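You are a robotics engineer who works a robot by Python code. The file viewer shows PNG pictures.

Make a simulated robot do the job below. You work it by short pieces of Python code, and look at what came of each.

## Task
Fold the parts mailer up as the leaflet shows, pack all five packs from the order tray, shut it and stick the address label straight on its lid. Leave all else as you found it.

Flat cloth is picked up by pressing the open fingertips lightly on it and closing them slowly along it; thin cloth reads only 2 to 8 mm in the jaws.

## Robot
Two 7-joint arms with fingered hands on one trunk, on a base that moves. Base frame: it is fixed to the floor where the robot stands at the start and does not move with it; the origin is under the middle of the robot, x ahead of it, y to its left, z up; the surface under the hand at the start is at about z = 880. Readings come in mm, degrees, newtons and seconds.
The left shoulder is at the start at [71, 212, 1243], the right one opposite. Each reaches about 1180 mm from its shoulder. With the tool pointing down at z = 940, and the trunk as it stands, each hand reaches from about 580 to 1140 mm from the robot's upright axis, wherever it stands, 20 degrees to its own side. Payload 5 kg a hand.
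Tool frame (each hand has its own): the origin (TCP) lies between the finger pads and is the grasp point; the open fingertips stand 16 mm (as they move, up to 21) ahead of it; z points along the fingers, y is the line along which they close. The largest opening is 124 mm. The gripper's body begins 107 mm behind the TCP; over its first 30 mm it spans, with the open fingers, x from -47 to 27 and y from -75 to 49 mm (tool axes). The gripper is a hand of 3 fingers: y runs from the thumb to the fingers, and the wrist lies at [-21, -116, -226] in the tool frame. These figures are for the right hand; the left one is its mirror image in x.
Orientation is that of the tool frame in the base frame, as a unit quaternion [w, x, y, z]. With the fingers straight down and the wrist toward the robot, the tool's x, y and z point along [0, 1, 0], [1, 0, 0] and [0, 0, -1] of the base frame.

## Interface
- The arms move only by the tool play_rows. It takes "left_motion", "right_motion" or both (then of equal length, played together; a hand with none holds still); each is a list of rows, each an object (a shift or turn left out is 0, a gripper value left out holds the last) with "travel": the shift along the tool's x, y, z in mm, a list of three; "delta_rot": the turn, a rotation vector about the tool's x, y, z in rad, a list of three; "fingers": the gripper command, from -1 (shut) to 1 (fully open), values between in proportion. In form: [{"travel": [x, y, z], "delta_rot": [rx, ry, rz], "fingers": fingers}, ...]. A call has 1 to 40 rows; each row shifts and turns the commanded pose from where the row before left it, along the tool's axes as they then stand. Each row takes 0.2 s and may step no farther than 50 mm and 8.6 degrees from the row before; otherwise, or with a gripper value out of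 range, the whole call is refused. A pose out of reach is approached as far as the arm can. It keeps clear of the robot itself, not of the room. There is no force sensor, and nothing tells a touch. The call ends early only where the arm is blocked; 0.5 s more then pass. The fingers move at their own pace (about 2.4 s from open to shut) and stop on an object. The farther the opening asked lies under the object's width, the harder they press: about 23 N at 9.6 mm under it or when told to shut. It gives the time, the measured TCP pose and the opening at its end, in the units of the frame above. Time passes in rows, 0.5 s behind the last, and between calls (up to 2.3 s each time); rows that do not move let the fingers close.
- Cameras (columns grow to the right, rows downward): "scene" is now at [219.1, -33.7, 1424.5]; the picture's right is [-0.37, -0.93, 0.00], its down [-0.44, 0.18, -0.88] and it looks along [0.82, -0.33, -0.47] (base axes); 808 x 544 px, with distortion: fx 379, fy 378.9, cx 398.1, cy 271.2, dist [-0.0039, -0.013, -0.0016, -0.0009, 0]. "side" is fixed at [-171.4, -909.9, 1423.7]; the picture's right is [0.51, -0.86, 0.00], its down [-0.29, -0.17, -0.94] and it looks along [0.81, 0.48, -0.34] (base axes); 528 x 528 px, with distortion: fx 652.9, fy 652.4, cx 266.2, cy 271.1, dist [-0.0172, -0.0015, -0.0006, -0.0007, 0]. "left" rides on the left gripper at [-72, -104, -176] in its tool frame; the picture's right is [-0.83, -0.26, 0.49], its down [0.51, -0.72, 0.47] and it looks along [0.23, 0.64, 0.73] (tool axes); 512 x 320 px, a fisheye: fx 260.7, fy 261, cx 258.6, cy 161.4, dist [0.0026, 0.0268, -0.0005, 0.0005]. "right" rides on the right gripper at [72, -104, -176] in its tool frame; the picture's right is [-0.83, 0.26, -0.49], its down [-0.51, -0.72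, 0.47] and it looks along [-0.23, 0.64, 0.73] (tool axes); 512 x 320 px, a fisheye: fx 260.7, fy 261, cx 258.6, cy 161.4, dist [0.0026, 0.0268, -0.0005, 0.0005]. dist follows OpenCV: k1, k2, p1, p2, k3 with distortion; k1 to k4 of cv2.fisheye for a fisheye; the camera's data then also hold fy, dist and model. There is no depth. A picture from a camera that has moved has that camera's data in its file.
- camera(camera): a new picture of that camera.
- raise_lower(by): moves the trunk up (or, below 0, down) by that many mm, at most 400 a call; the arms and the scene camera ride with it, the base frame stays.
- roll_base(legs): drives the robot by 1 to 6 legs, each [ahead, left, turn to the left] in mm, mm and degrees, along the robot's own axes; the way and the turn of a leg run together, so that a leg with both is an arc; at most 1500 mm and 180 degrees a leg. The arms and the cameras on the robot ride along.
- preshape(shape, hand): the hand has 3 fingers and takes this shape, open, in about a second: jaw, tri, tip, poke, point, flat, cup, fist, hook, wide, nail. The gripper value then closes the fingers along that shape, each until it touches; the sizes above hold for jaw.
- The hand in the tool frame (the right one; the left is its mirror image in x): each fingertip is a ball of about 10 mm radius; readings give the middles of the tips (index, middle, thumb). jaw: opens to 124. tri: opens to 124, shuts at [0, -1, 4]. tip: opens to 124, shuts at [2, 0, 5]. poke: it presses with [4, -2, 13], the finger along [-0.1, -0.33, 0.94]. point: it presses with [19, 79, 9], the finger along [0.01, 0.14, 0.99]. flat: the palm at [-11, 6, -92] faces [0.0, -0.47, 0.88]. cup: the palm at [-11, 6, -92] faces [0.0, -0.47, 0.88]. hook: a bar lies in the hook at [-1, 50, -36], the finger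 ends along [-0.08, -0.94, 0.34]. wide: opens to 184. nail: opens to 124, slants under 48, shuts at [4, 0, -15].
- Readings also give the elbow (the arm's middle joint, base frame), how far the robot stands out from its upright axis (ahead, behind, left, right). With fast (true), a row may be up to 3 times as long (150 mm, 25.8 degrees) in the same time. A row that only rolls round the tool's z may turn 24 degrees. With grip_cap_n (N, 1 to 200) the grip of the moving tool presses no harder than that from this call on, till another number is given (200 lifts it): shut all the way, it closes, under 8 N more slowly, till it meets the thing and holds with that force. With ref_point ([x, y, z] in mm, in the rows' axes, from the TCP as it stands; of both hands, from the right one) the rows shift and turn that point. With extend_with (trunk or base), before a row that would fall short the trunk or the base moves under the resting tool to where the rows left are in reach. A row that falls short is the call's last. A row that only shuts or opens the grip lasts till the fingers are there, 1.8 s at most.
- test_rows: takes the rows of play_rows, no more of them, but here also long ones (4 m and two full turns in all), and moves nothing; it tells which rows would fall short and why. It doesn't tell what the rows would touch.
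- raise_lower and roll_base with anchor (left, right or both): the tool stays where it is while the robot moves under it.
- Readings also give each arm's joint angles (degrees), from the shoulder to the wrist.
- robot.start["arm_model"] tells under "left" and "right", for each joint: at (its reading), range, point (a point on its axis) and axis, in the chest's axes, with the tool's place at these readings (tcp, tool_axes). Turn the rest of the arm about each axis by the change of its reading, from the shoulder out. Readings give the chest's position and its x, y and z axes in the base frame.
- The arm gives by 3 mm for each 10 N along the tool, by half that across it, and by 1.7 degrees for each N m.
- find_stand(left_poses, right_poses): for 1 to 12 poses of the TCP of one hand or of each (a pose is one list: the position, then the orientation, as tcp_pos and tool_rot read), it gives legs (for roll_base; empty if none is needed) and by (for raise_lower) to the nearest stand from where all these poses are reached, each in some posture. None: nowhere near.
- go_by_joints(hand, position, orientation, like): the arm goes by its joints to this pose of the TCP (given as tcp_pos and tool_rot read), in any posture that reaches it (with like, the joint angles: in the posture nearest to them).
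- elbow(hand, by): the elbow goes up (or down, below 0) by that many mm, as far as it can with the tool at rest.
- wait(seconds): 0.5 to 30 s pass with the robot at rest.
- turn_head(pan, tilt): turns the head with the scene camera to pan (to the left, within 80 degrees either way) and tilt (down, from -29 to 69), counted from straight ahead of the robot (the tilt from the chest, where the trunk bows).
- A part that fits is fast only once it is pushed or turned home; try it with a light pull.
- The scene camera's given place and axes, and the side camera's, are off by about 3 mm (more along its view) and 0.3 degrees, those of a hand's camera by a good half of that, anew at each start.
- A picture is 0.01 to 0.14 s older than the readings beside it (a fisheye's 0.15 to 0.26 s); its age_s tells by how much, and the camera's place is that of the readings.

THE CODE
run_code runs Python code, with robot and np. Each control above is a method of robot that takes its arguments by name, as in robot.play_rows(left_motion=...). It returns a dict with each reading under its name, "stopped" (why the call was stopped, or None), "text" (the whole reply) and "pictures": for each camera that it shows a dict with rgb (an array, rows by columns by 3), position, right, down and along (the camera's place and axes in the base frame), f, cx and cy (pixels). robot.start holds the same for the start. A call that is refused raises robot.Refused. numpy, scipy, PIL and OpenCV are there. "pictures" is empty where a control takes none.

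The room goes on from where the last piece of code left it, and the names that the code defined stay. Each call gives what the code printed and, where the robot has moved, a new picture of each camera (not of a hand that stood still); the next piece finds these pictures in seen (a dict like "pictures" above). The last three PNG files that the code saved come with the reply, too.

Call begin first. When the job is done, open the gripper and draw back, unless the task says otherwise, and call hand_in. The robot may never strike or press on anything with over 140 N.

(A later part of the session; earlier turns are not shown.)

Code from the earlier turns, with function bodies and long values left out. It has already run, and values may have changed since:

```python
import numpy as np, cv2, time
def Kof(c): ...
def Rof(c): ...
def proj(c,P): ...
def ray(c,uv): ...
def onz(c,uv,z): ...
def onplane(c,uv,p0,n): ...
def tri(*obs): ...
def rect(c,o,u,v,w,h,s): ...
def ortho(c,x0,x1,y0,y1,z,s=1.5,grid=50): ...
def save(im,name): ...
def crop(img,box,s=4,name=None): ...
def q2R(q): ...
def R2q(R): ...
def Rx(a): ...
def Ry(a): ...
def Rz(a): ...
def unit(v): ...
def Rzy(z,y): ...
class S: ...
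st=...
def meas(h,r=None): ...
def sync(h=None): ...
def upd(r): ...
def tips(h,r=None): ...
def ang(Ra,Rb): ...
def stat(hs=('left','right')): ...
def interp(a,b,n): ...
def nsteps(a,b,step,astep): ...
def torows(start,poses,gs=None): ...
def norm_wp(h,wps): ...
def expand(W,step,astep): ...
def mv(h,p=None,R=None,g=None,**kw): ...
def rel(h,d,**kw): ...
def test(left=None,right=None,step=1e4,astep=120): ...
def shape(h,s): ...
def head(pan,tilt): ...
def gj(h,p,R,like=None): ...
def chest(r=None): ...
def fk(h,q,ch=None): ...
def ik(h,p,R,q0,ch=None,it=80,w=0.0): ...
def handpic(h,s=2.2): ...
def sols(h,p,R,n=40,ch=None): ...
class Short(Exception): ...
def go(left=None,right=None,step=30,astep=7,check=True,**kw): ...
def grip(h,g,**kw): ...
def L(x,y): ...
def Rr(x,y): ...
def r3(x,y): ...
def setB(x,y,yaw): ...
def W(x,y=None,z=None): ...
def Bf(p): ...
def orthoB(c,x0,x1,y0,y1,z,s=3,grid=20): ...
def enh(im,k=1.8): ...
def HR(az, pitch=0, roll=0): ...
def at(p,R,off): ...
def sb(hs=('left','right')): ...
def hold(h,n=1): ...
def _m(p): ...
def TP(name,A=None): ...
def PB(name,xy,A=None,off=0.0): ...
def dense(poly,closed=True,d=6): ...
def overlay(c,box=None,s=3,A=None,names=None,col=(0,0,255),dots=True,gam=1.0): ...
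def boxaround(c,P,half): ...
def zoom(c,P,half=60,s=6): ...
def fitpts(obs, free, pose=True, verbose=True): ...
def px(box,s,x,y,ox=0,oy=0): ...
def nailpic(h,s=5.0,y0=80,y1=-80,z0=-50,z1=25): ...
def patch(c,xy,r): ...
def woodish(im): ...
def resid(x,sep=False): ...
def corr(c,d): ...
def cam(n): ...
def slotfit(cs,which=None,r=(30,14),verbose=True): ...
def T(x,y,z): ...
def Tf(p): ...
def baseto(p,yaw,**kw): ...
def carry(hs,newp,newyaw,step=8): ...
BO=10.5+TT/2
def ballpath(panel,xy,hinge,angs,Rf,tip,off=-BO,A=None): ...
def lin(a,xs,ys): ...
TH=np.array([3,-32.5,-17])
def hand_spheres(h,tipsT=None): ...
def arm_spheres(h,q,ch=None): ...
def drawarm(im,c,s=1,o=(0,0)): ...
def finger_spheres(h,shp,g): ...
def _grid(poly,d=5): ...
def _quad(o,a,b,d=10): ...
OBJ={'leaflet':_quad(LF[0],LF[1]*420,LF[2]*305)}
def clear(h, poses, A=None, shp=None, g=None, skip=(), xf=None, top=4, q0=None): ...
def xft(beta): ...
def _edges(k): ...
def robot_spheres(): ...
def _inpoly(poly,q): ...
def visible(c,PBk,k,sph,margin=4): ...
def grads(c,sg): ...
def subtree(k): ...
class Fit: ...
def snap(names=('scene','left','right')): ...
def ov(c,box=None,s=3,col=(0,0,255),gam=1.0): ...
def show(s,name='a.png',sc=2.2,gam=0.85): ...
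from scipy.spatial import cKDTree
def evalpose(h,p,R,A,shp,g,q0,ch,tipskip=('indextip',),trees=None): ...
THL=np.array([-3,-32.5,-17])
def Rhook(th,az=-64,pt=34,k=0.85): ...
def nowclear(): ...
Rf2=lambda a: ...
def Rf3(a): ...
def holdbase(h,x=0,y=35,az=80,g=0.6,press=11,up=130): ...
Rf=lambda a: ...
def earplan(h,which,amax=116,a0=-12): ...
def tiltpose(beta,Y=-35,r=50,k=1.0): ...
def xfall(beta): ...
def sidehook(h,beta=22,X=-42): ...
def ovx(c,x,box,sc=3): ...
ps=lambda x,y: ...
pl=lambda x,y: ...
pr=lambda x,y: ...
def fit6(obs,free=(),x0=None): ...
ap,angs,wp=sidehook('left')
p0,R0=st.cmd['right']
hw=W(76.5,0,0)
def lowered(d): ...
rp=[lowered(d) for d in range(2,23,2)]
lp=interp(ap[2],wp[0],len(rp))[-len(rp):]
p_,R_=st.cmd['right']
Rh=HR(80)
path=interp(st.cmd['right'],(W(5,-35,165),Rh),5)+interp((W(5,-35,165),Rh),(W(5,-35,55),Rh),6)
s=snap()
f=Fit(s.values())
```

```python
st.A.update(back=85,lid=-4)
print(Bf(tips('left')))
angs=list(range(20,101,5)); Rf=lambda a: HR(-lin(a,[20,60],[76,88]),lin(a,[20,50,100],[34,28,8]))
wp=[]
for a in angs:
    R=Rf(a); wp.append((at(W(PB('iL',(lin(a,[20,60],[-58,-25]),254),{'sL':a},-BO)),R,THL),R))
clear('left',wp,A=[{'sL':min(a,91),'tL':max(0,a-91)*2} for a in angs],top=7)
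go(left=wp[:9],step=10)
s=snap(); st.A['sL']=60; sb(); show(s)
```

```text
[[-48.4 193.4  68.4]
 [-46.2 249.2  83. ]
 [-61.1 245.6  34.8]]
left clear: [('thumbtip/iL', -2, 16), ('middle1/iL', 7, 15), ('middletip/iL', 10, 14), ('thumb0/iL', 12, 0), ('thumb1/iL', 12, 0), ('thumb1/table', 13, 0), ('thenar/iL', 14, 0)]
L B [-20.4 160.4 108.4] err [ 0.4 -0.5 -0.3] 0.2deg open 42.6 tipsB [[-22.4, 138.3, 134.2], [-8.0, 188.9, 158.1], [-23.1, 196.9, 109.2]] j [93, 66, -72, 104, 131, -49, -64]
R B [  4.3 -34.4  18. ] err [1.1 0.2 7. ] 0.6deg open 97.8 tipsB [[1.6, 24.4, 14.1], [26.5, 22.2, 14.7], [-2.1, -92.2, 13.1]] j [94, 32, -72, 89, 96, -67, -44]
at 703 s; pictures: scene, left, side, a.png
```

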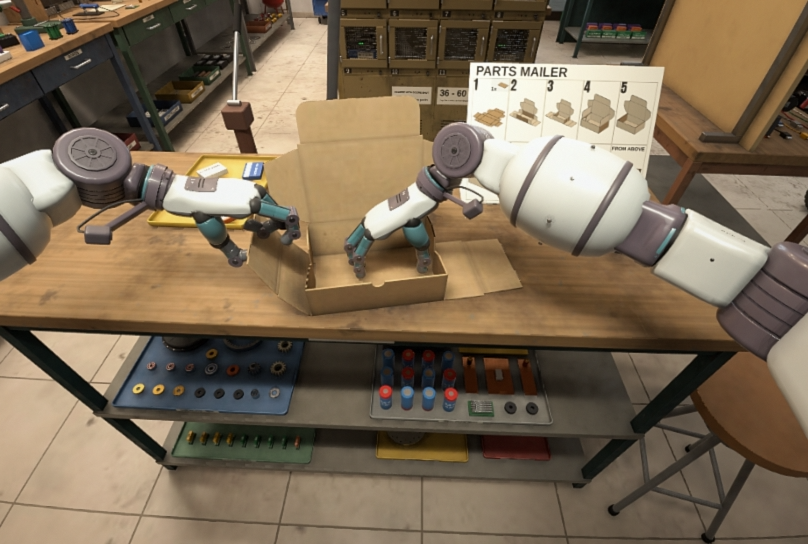

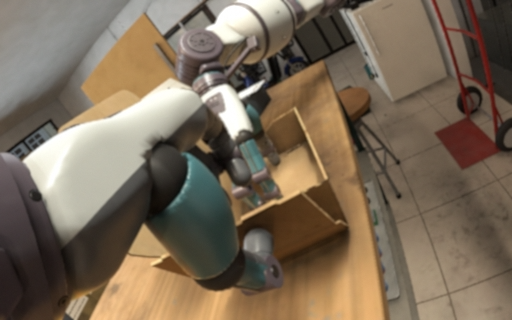

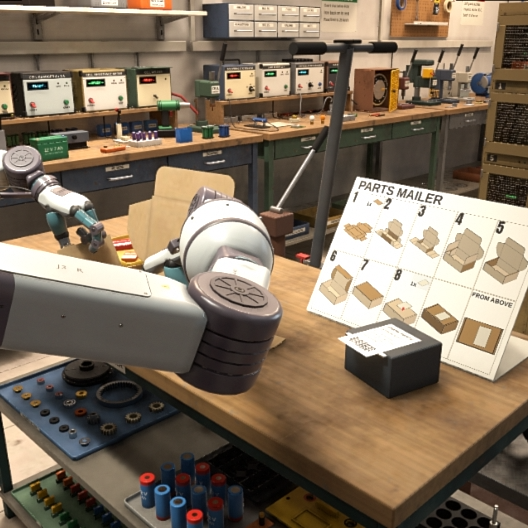

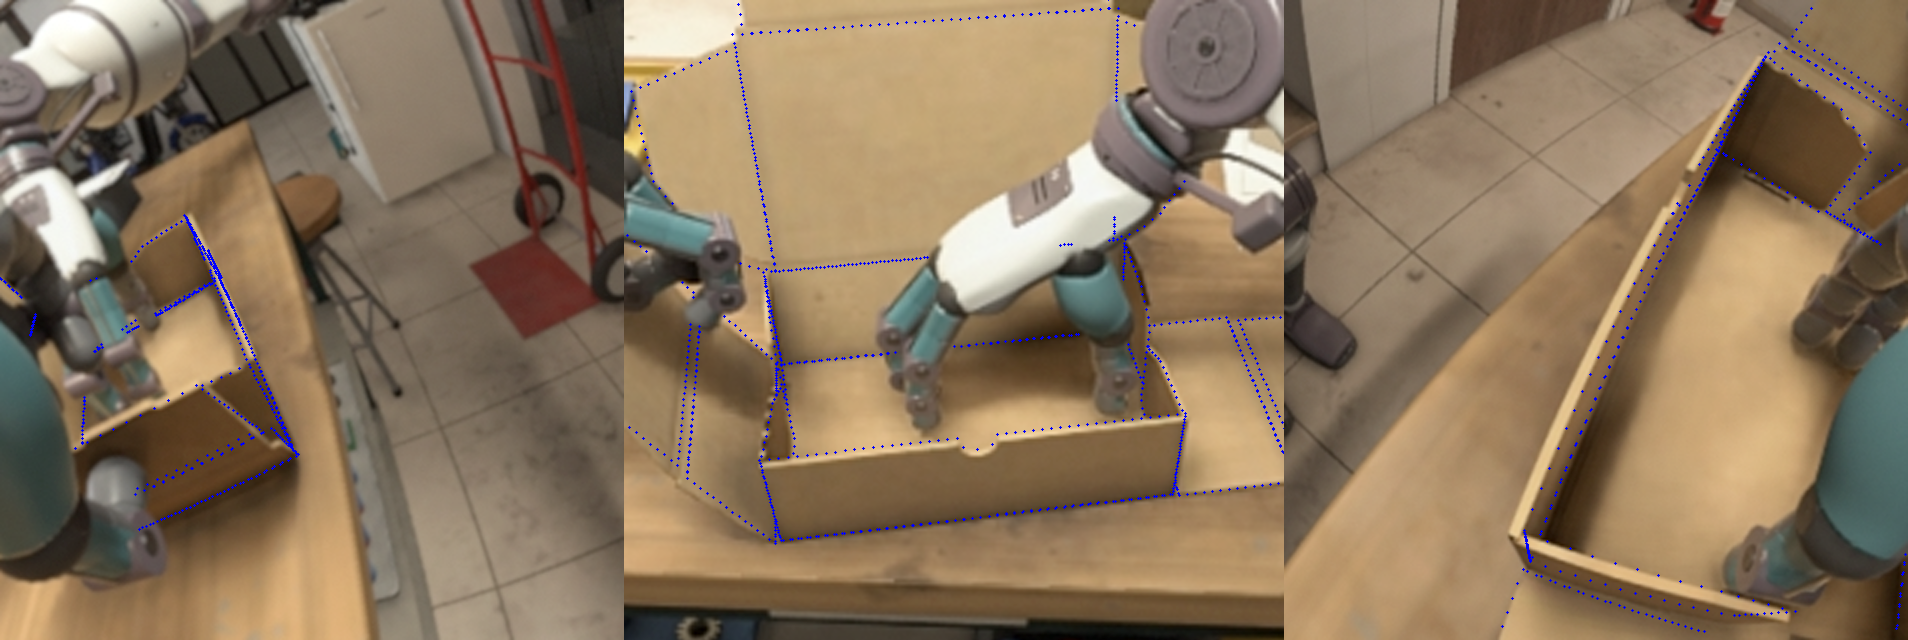

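```python
go(left=wp[9:],step=10)
upd(robot.wait(seconds=15))
s=snap(); st.A.update(sL=88,tL=12,iL=12); sb()
f=Fit(s.values()); f.refine(['sL','tL','iL','front','back'],pose=True); show(s)
```

```text
L B [-19.6  72.9 121.5] err [ 1.2 -1.6 -1. ] 0.2deg open 42.6 tipsB [[-21.5, 44.6, 140.2], [-7.0, 86.7, 177.0], [-23.8, 107.5, 133.5]] j [106, 54, -81, 106, 109, -54, -37]
R B [  4.2 -34.4  17.7] err [1.  0.2 6.7] 0.5deg open 98.7 tipsB [[0.4, 25.9, 13.8], [26.4, 22.2, 14.3], [-1.6, -95.2, 13.4]] j [94, 32, -72, 89, 96, -67, -44]
B [756.9 -91.6] -3.76 T [119.4  34.4] {'sL': (90.5, np.float64(0.84)), 'tL': (11.0, np.float64(0.52)), 'iL': (14.0, np.float64(0.76)), 'front': (87.0, np.float64(0.89)), 'back': (80.0, np.float64(0.51))} score 0.81
at 722 s; pictures: scene, left, side, a.png
```

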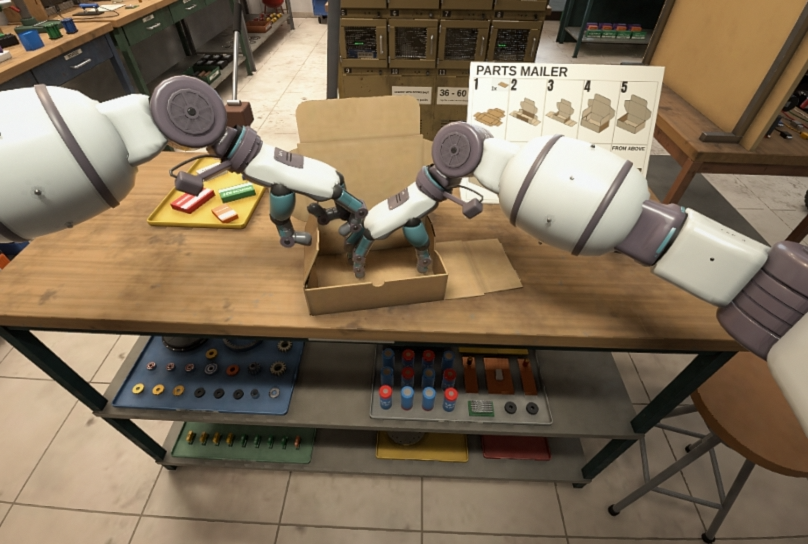

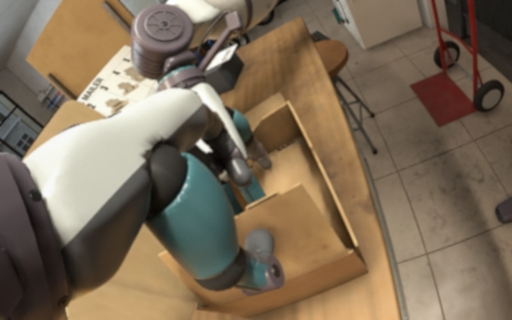

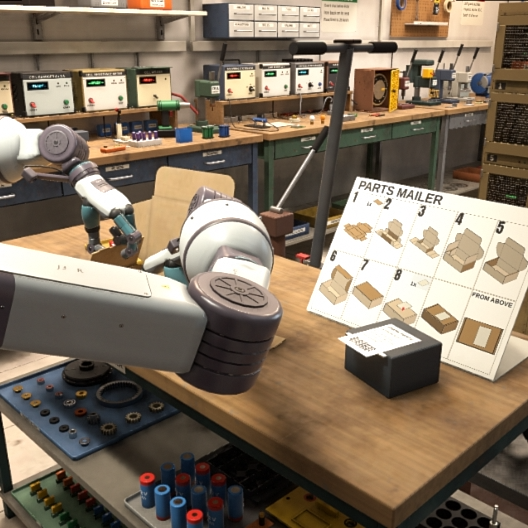

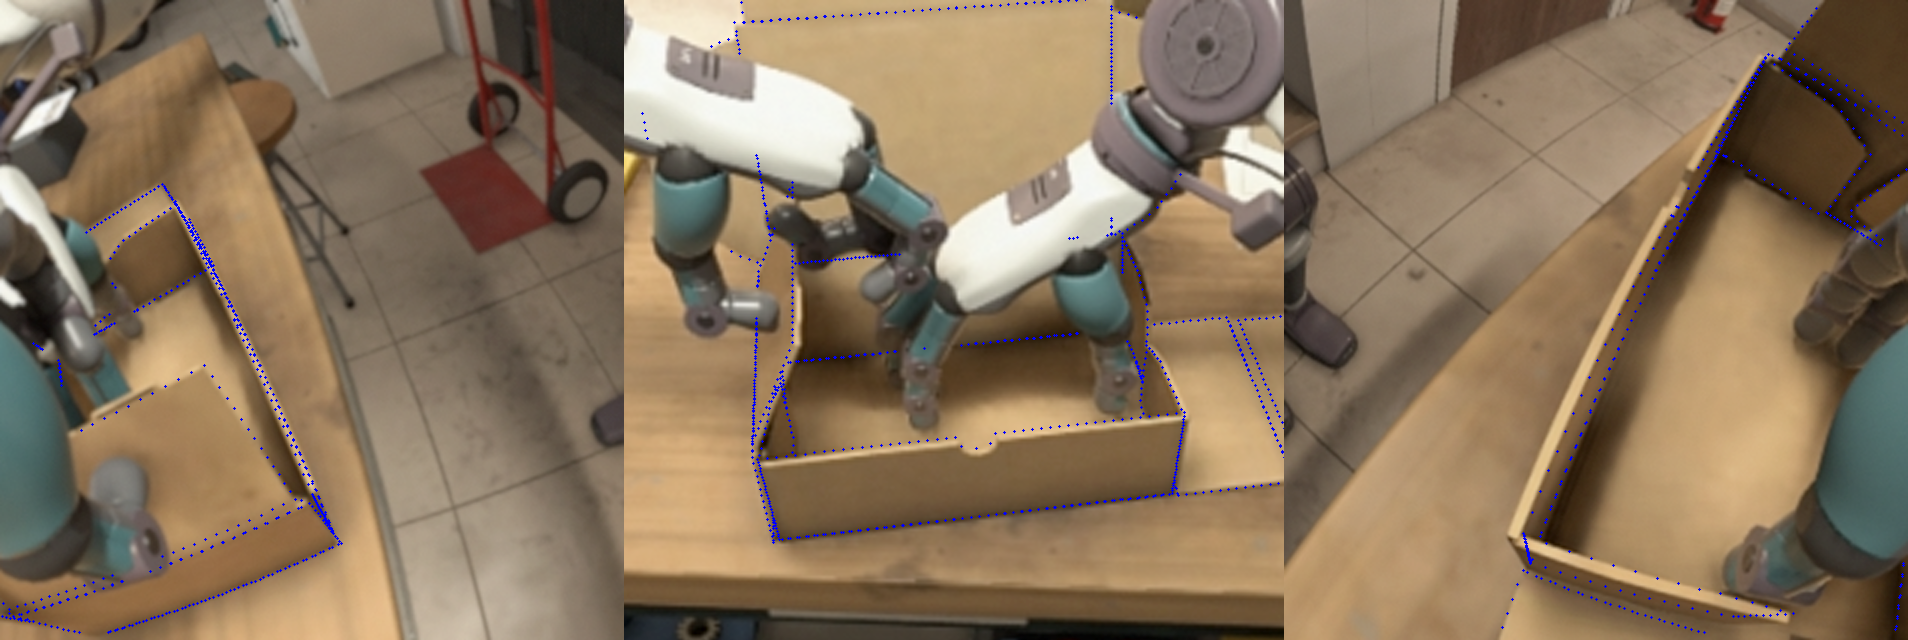

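```python
upd(robot.wait(seconds=10))
go(left=wp[-2:7:-1],step=10)
p_,R_=st.cmd['left']; mv('left',p_+[0,0,70],step=20)
s=snap(); st.A.update(sL=70,tL=5,iL=5); sb()
f=Fit(s.values()); f.scan('sL',12); f.refine(['sL','tL','iL','front','back','lid'],pose=True); show(s)
```

```text
L B [-20.8 159.4 176.3] err [ 0.4 -1.  -2.4] 0.2deg open 43.5 tipsB [[-22.9, 137.3, 202.1], [-8.7, 188.0, 226.0], [-25.1, 195.9, 178.2]] j [99, 66, -71, 105, 132, -52, -57]
R B [  4.3 -35.1  17.6] err [ 1.  -0.   6.6] 0.5deg open 98.8 tipsB [[0.4, 25.2, 13.7], [26.4, 21.6, 14.2], [-1.3, -95.9, 13.3]] j [95, 32, -73, 89, 97, -66, -44]
B [755.9 -93.6] -3.41 T [118.9  32.2] {'sL': (62.0, np.float64(0.81)), 'tL': (3.0, np.float64(0.55)), 'iL': (5.0, np.float64(0.81)), 'front': (87.0, np.float64(0.85)), 'back': (79.5, np.float64(0.4)), 'lid': (-3.5, 0.0)} score 0.80
at 736 s; pictures: scene, left, side, a.png
```

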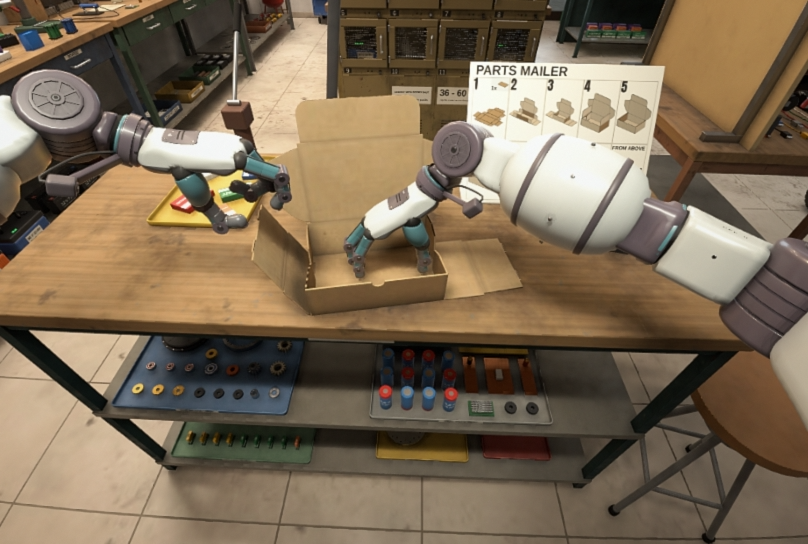

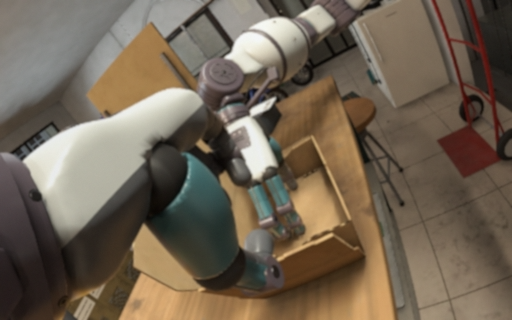

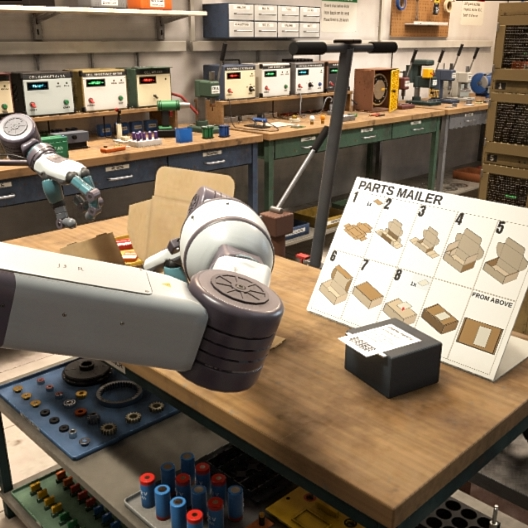

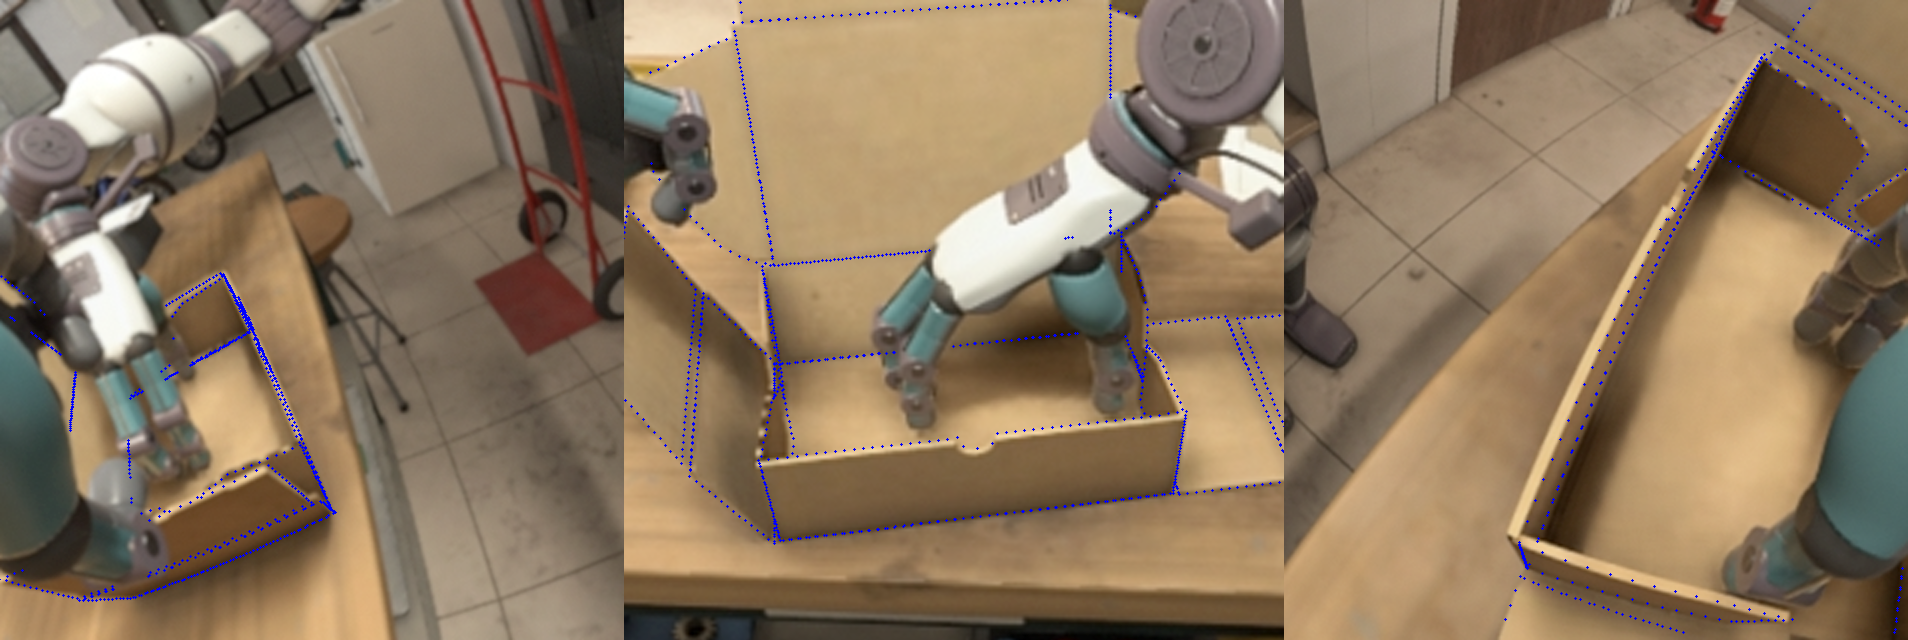

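```python
mv('right',W(0,-35,30),step=8); mv('right',W(0,-45,140),step=25)
print(list(OBJ))
apR,angsR,wpR=sidehook('right')
hov=(apR[0][0]+[0,0,40],apR[0][1])
clear('right',interp(st.cmd['right'],hov,8),top=5)
go(right=[hov],step=35)
shape('right','nail'); grip('right',-0.3); shape('left','jaw'); grip('left',-0.35)
s=snap(); sb()
f=Fit(s.values()); f.scan('back',8,names=['back','lid','tuck','wL','wR']); f.refine(['sL','tL','iL','front','back','lid','eFR','eBR'],pose=True); show(s)
```

```text
['leaflet', 'disp']
right clear: [('thumbtip/eBR', 59, 0), ('thumbtip/eFR', 60, 0), ('middletip/lid', 70, 0), ('middle1/lid', 73, 0), ('middletip/wR', 73, 3)]
L B [-20.  161.  177.1] err [-0.7 -1.6 -1.6] 0.2deg open 39.8 tipsB [[-27.5, 130.4, 184.8], [-2.7, 131.8, 185.1], [-20.6, 187.8, 161.0]] j [99, 67, -71, 105, 132, -52, -57]
R B [   4.1 -263.5  154.7] err [1.5 1.1 0.2] 0.2deg open 42.3 tipsB [[3.5, -244.8, 183.5], [10.7, -300.3, 199.2], [-5.5, -299.0, 150.2]] j [84, 50, -48, 80, 133, -74, -72]
B [756.9 -93.6] -3.41 T [119.9  32.5] {'sL': (62.0, np.float64(0.86)), 'tL': (1.0, np.float64(0.83)), 'iL': (5.0, np.float64(0.85)), 'front': (85.5, np.float64(0.86)), 'back': (78.5, np.float64(0.64)), 'lid': (-1.0, 0.0), 'eFR': (95.5, np.float64(0.92)), 'eBR': (89.5, np.float64(0.91))} score 0.84
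at 748 s; pictures: scene, right, left, side, a.png
```

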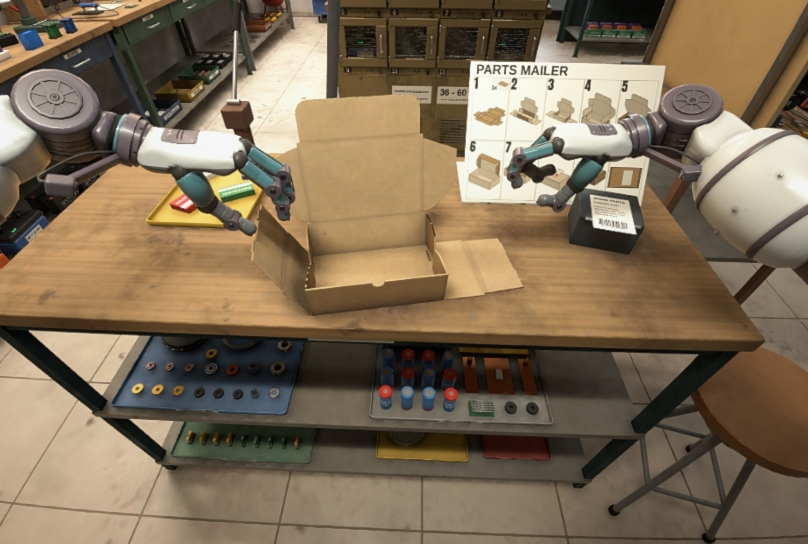

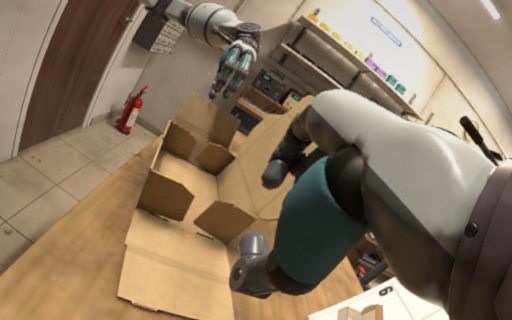

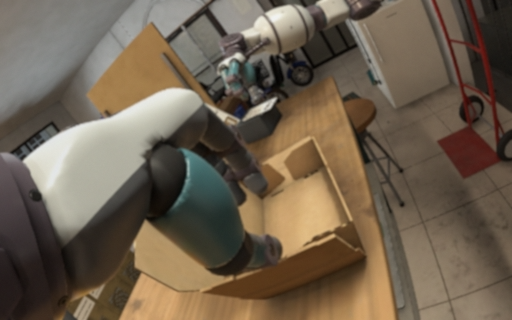

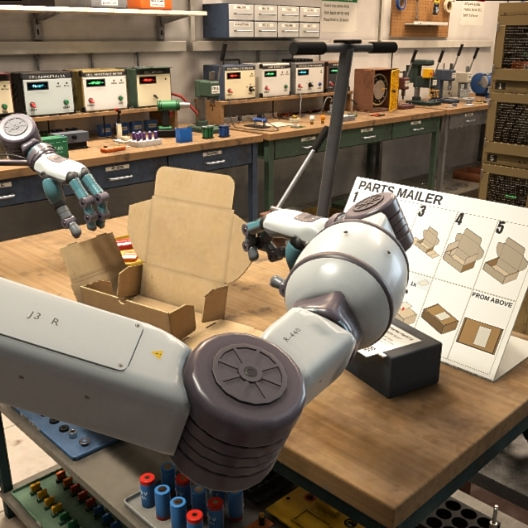

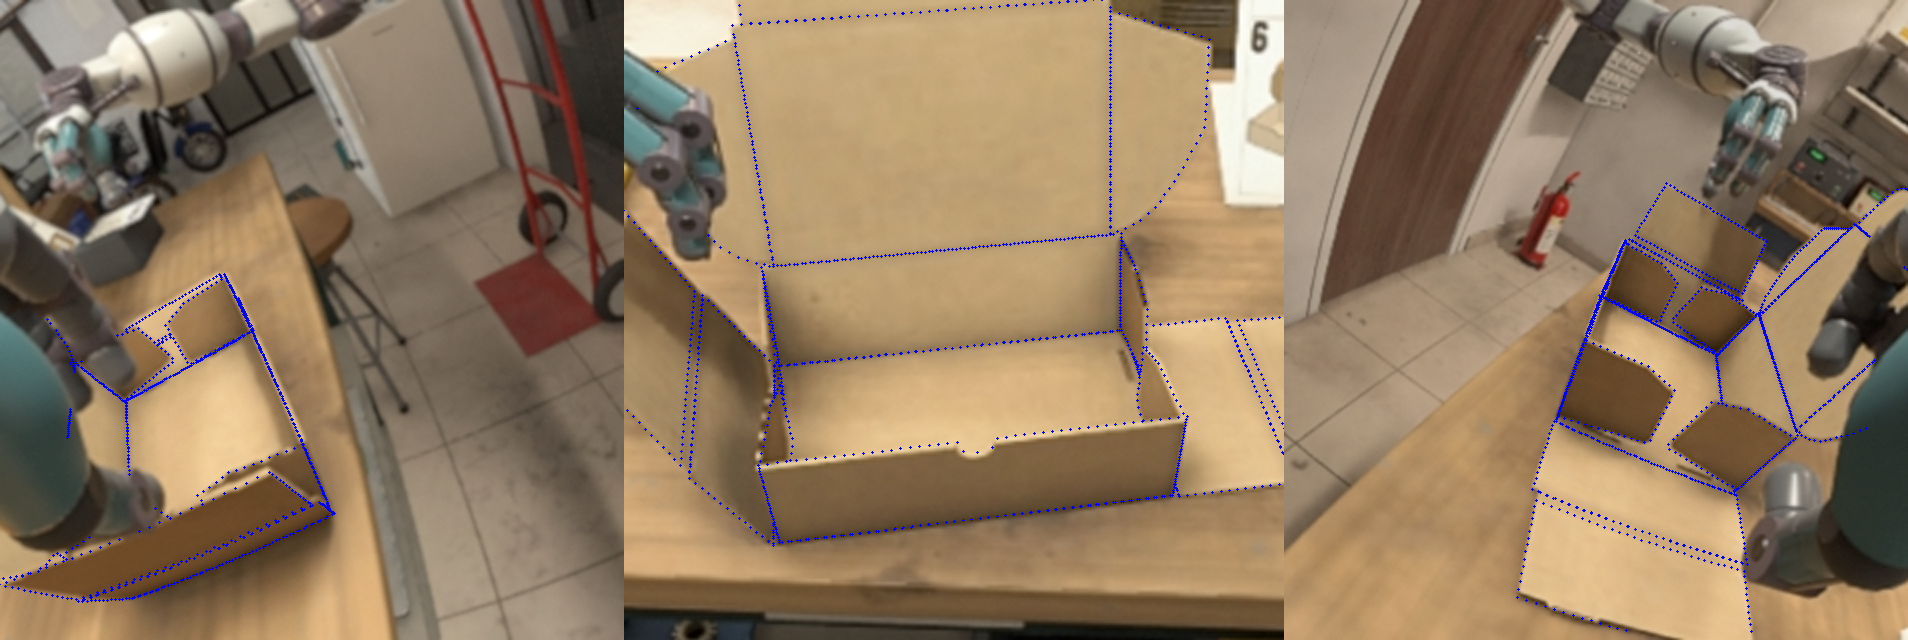

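```python
t0=tiltpose(0,Y=35); up0=(t0[0]+[0,0,80],t0[1]); p_,R_=st.cmd['left']; mid=(p_+[0,0,30],R_); mid2=(W(-50,70,200),HR(-35,10))
path=interp(st.cmd['left'],mid,2)+interp(mid,mid2,5)+interp(mid2,up0,5)+interp(up0,t0,4)
clear('left',path,top=5)
print(test(left=[mid,mid2,up0,t0]+[tiltpose(b,Y=35) for b in (10,22)]))
```

```text
left clear: [('thumbtip/front', 17, 14), ('indextip/front', 18, 15), ('middletip/front', 18, 15), ('index1/front', 25, 15), ('thumbtip/iL', 28, 0)]
every row is in reach
left fingertips at the last pose, as now bent (base frame): [[738.0, -66.0, 978.0], [738.0, -42.0, 978.0], [679.0, -55.0, 990.0]]
at 748 s; pictures: scene, side
```

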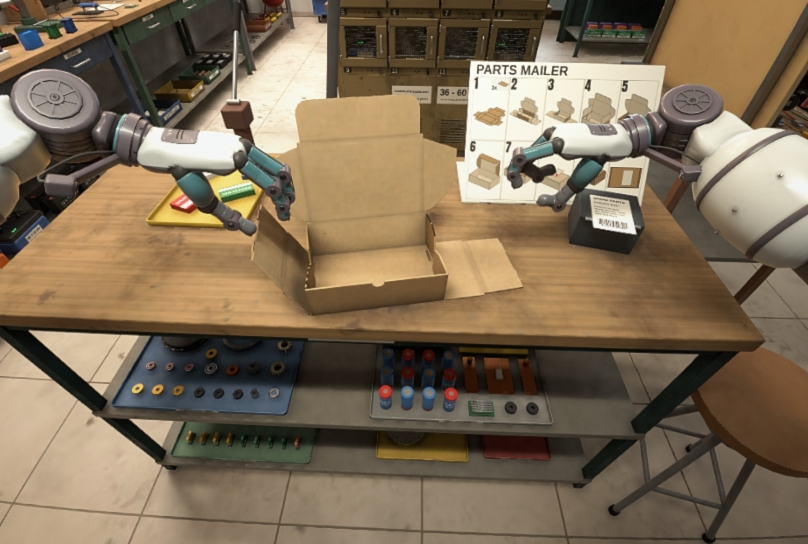

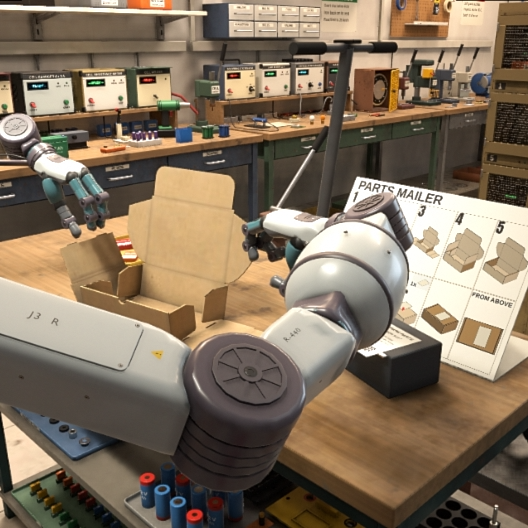

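```python
go(left=[mid,mid2,up0],step=30); go(left=[t0],step=15); grip('left',-1); hold('left',2); sb('left')
go(left=[tiltpose(b,Y=35) for b in range(2,23,2)],step=8)
s=snap(); sb()
xa=xfall(22)
save(np.hstack([ovx(s['scene'],xa,(330,180,560,340),4),ovx(s['right'],xa,(60,100,300,320),3)[:640]]),'a.png')
```

```text
L B [-79.2  33.   53.1] err [ 1.5 -2.  -2. ] 0.3deg open 0.0 tipsB [[-72.0, 28.5, 48.3], [-71.1, 48.1, 50.3], [-88.9, 34.3, 49.5]] j [106, 42, -92, 129, 37, -92, 96]
L B [-48.5  34.6 108.4] err [ 1.  -0.4 -1.8] 0.1deg open 0.0 tipsB [[-42.9, 30.1, 101.8], [-41.5, 49.7, 103.6], [-58.6, 36.5, 107.6]] j [111, 41, -84, 118, 61, -91, 84]
R B [   3.3 -263.9  154.3] err [ 1.7  0.8 -0.2] 0.2deg open 43.0 tipsB [[2.7, -245.1, 183.1], [10.1, -300.6, 198.7], [-6.2, -299.4, 149.9]] j [84, 50, -48, 80, 133, -74, -72]
at 758 s; pictures: scene, left, side, a.png
```

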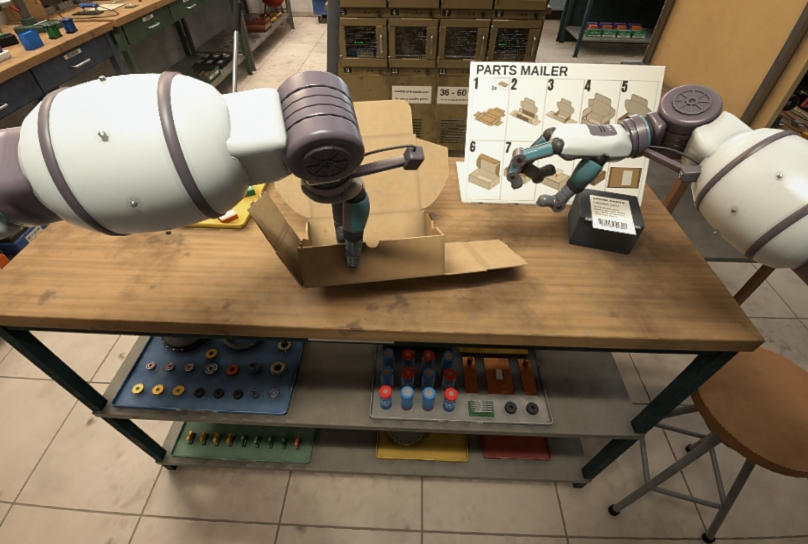

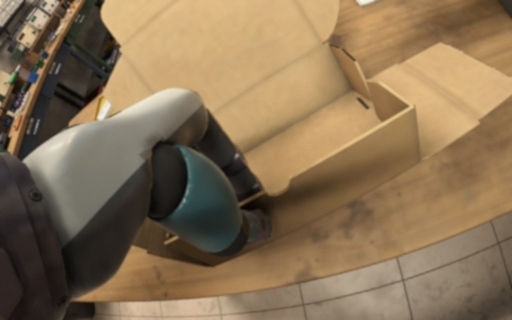

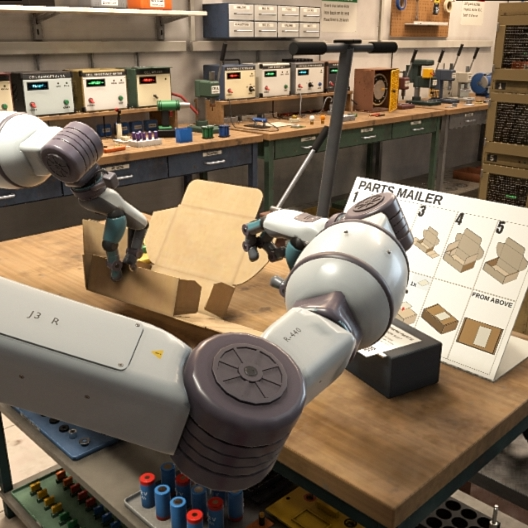

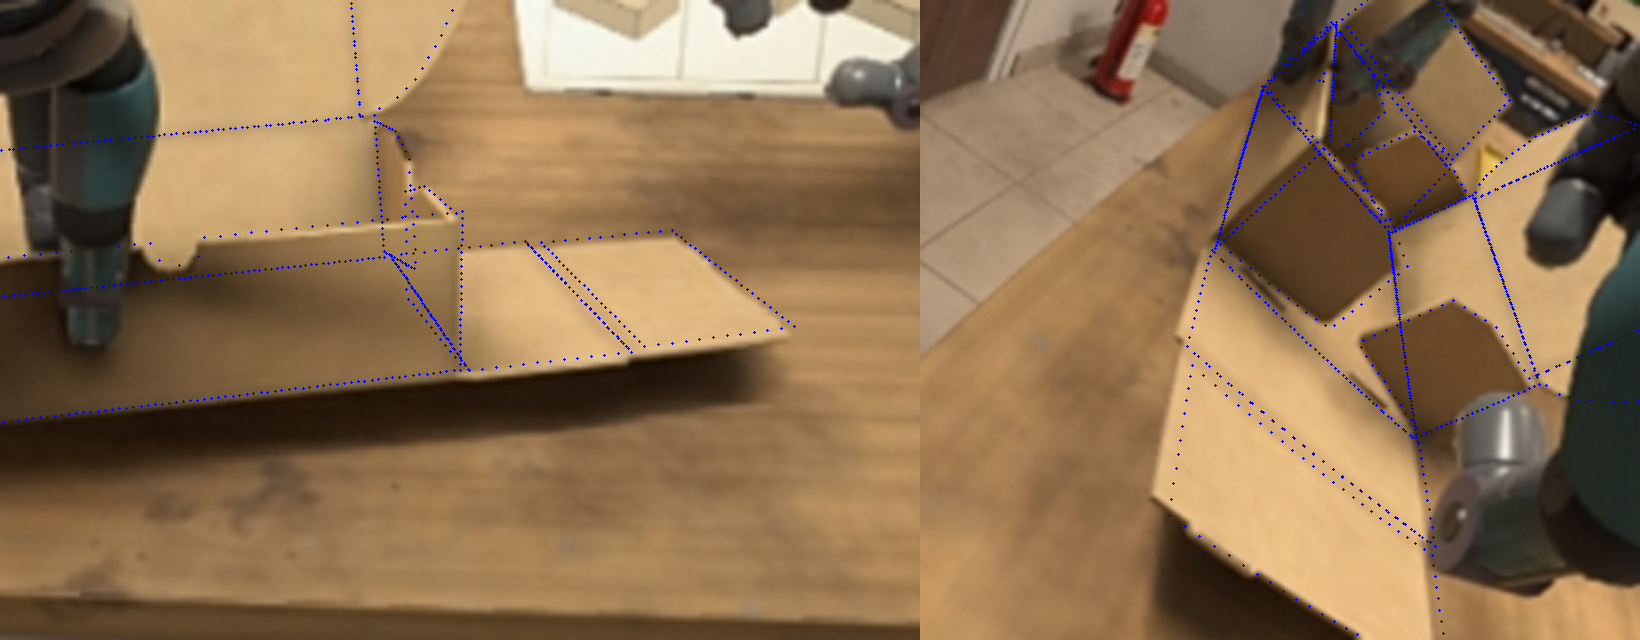

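```python
c_=W(-50,35,0); yw=st.Byaw-1.3; p_=c_+Rz(yw)@[50,-35,0]; setB(p_[0],p_[1],yw)
apR,angsR,wpR=sidehook('right')
clear('right',interp(st.cmd['right'],apR[0],3)+interp(apR[0],apR[1],5)+interp(apR[1],apR[2],5),xf=xa,top=12)
print(test(right=apR+[wpR[0]]))
```

```text
right clear: [('thumbtip/iR', 4, 10), ('indextip/tR', 7, 12), ('indextip/iR', 7, 12), ('thumb1/table', 8, 7), ('indextip/sR', 9, 12), ('thumb0/iR', 9, 12), ('thenar/iR', 10, 12), ('thumb1/iR', 11, 12), ('middle1/iR', 13, 12), ('thumbtip/table', 14, 7), ('middletip/iR', 19, 10), ('index1/sR', 21, 12)]
every row is in reach
right fingertips at the last pose, as now bent (base frame): [[709.0, -288.0, 949.0], [711.0, -344.0, 965.0], [695.0, -341.0, 915.0]]
at 758 s; pictures: scene, side
```

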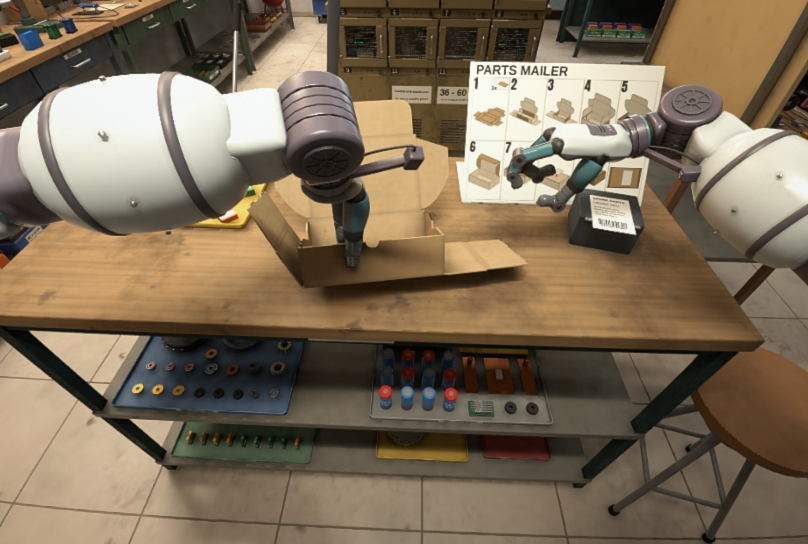

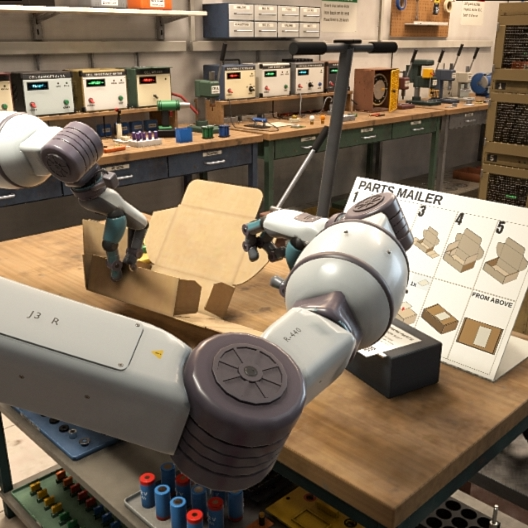

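```python
def objclear(h,poses,names=None):
    q=st.last[h+'_joint angles']; best={}
    for i,w in enumerate(poses):
        p,R=w[0],w[1]; q,e,_=ik(h,p,R,q)
        S_=arm_spheres(h,q)[len(hand_spheres(h)):]+[(p+R@c,r,t) for c,r,t in hand_spheres(h)+finger_spheres(h,st.shape[h],st.g[h])]
        C=np.array([a[0] for a in S_]); r=np.array([a[1] for a in S_])
        D={k:cKDTree(OBJ[k]).query(C)[0]-r for k in (names or OBJ)}
        t=Tf(C); na=len(arm_spheres(h,q)[len(hand_spheres(h)):]); D['table(arm)']=(np.hypot(np.maximum(-t[:,0],0),np.maximum(t[:,2],0))-r)[:na]
        for k,d in D.items():
            j=np.argmin(d)
            if k not in best or d[j]<best[k][0]: best[k]=(int(d[j]),S_[j][2],i)
    print(h,best)
objclear('right',interp(st.cmd['right'],apR[0],3)+interp(apR[0],apR[1],5)+interp(apR[1],apR[2],5))
print(OBJ['disp'].min(0),OBJ['disp'].max(0))
```

```text
right {'leaflet': (212, 'wristj', 7), 'disp': (27, 'wristj', 7), 'table(arm)': (83, 'fore', 11)}
[ 692.9 -671.1  900. ] [ 867.1 -499.2  952. ]
at 758 s; pictures: none, as the robot has not moved
```

```python
R0=HR(66,34); apR=[(at(p+R@TH,R0,TH),R0) for p,R in apR]
pathR=interp(st.cmd['right'],apR[0],3)+interp(apR[0],apR[1],5)+interp(apR[1],apR[2],5)
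objclear('right',pathR); clear('right',pathR,xf=xa,top=6)
go(right=apR[:2],step=14)
s=snap(); sb('right')
save(np.hstack([ovx(s['scene'],xa,(400,200,620,360),4),ovx(s['right'],xa,(60,100,300,320),3)[:640]]),'a.png')
```

```text
right {'leaflet': (223, 'middle0', 7), 'disp': (53, 'wristj', 7), 'table(arm)': (91, 'fore', 12)}
right clear: [('thumbtip/iR', 4, 10), ('thenar/iR', 5, 12), ('thumb0/iR', 6, 12), ('thumb1/table', 8, 7), ('thumb1/iR', 10, 12), ('indextip/iR', 12, 8)]
R B [ -19.2 -269.7   35.4] err [ 2.1 -1.8  0.6] 0.2deg open 43.0 tipsB [[-15.3, -251.4, 64.2], [-21.5, -307.0, 79.8], [-37.1, -301.8, 30.9]] j [69, 57, -47, 91, 131, -52, -74]
at 760 s; pictures: scene, right, side, a.png
```

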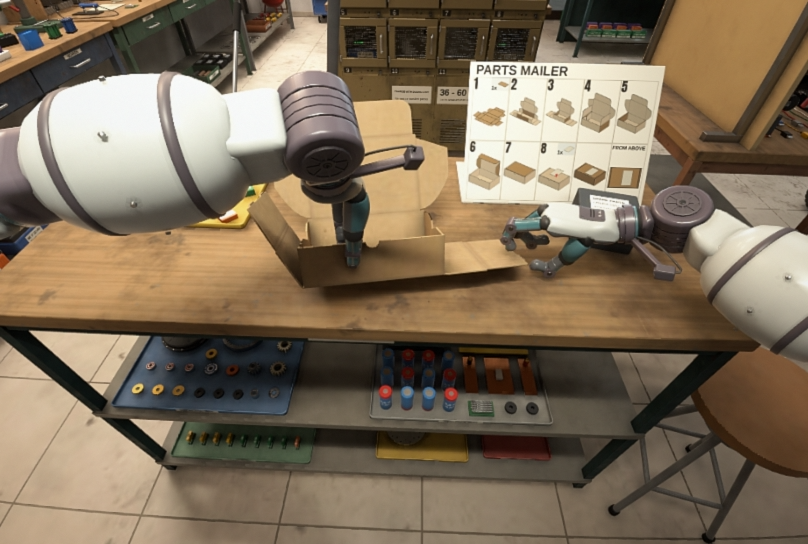

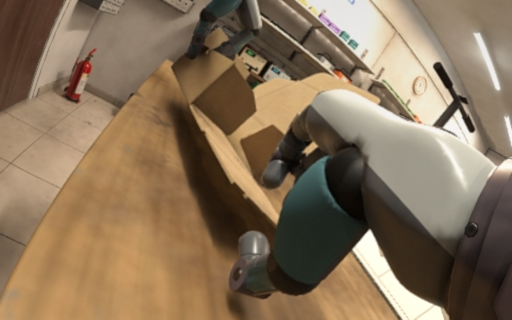

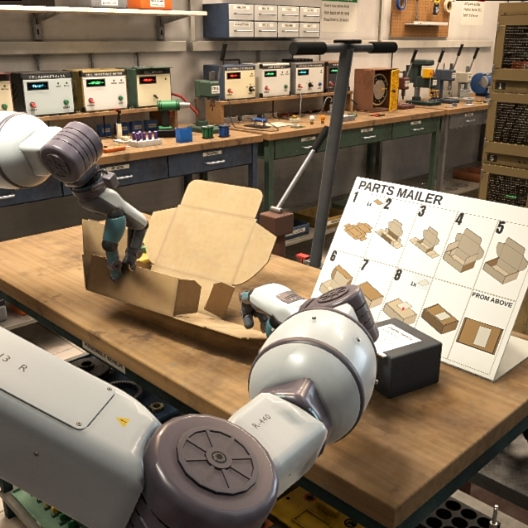

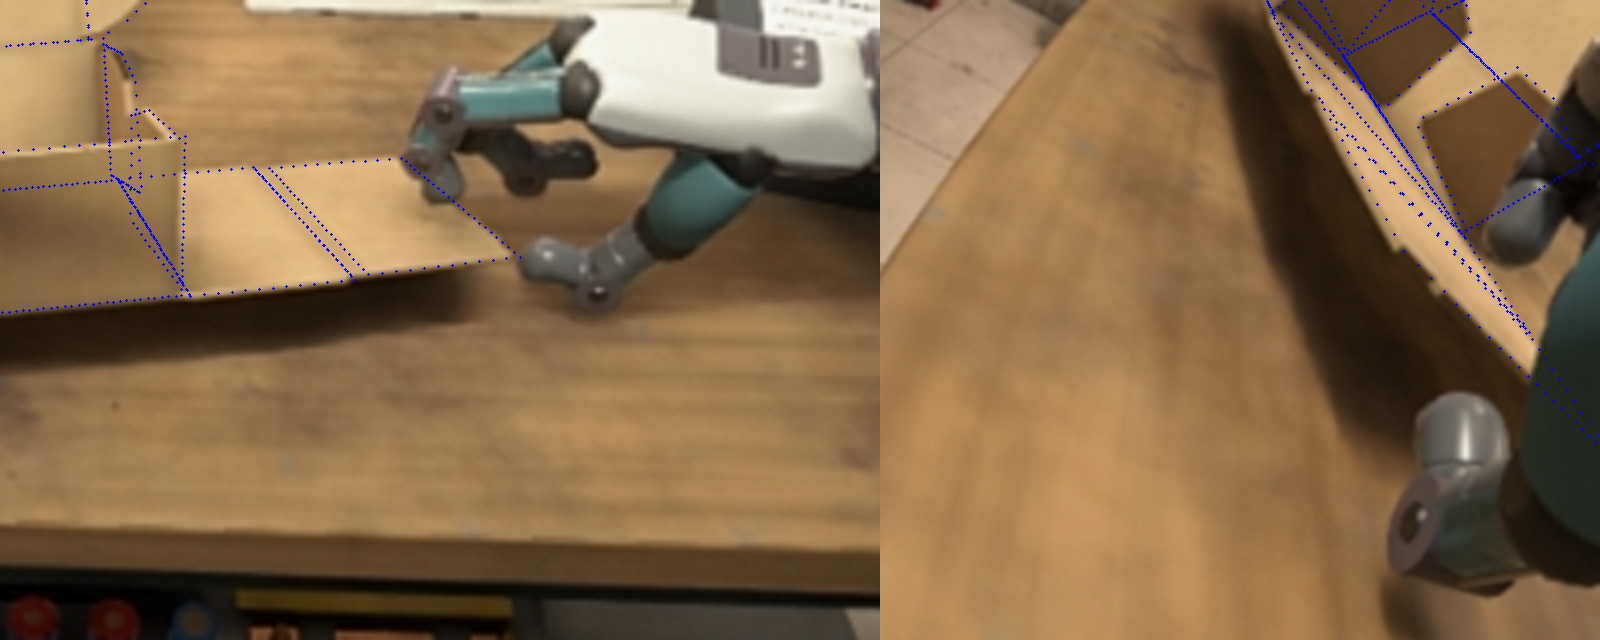

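```python
go(right=[apR[2]],step=10)
p0,R0=st.cmd['left']; hw=W(76.5,0,0)
lp=[lowered(d) for d in range(2,9,2)]   # only part way: the box will rest on the thumb
go(left=lp,step=8)
grip('left',-0.35)
p_,R_=st.cmd['left']; mv('left',p_+[0,0,85],step=15)
Rh=HR(-80)
path=interp(st.cmd['left'],(W(5,25,170),Rh),5)+interp((W(5,25,170),Rh),(W(5,25,55),Rh),6)
clear('left',path,g=0.5,xf=xfall(17),top=6)
clear('left',[(W(0,25,20),Rh)],g=0.5,top=8)
s=snap(); sb()
xb=xfall(18)
save(np.hstack([ovx(s['scene'],xb,(240,180,560,340),3),ovx(s['right'],xb,(60,60,300,320),2)[:480]]),'a.png')
```

```text
left clear: [('thumb1/eFL', 12, 10), ('thumbtip/base', 13, 10), ('thumbtip/eFL', 14, 10), ('indextip/base', 15, 10), ('thumb0/eFL', 19, 10), ('middletip/base', 22, 10)]
left clear: [('indextip/base', 3, 0), ('middletip/base', 3, 0), ('thumbtip/base', 5, 0), ('indextip/table', 5, 0), ('middletip/table', 5, 0), ('thumbtip/table', 7, 0), ('thumb1/eFL', 11, 0), ('index1/base', 12, 0)]
L B [-62.2  35.  173.3] err [ 1.5 -0.  -3.3] 0.1deg open 38.9 tipsB [[-32.8, 26.2, 165.8], [-33.7, 52.1, 165.0], [-93.3, 34.3, 171.9]] j [116, 42, -82, 123, 61, -95, 87]
R B [ -19.7 -223.5   34.9] err [1.6 0.4 0.1] 0.3deg open 43.0 tipsB [[-15.8, -205.1, 63.7], [-22.0, -260.7, 79.4], [-37.6, -255.6, 30.5]] j [70, 56, -50, 95, 128, -48, -70]
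at 766 s; pictures: scene, right, left, side, a.png
```

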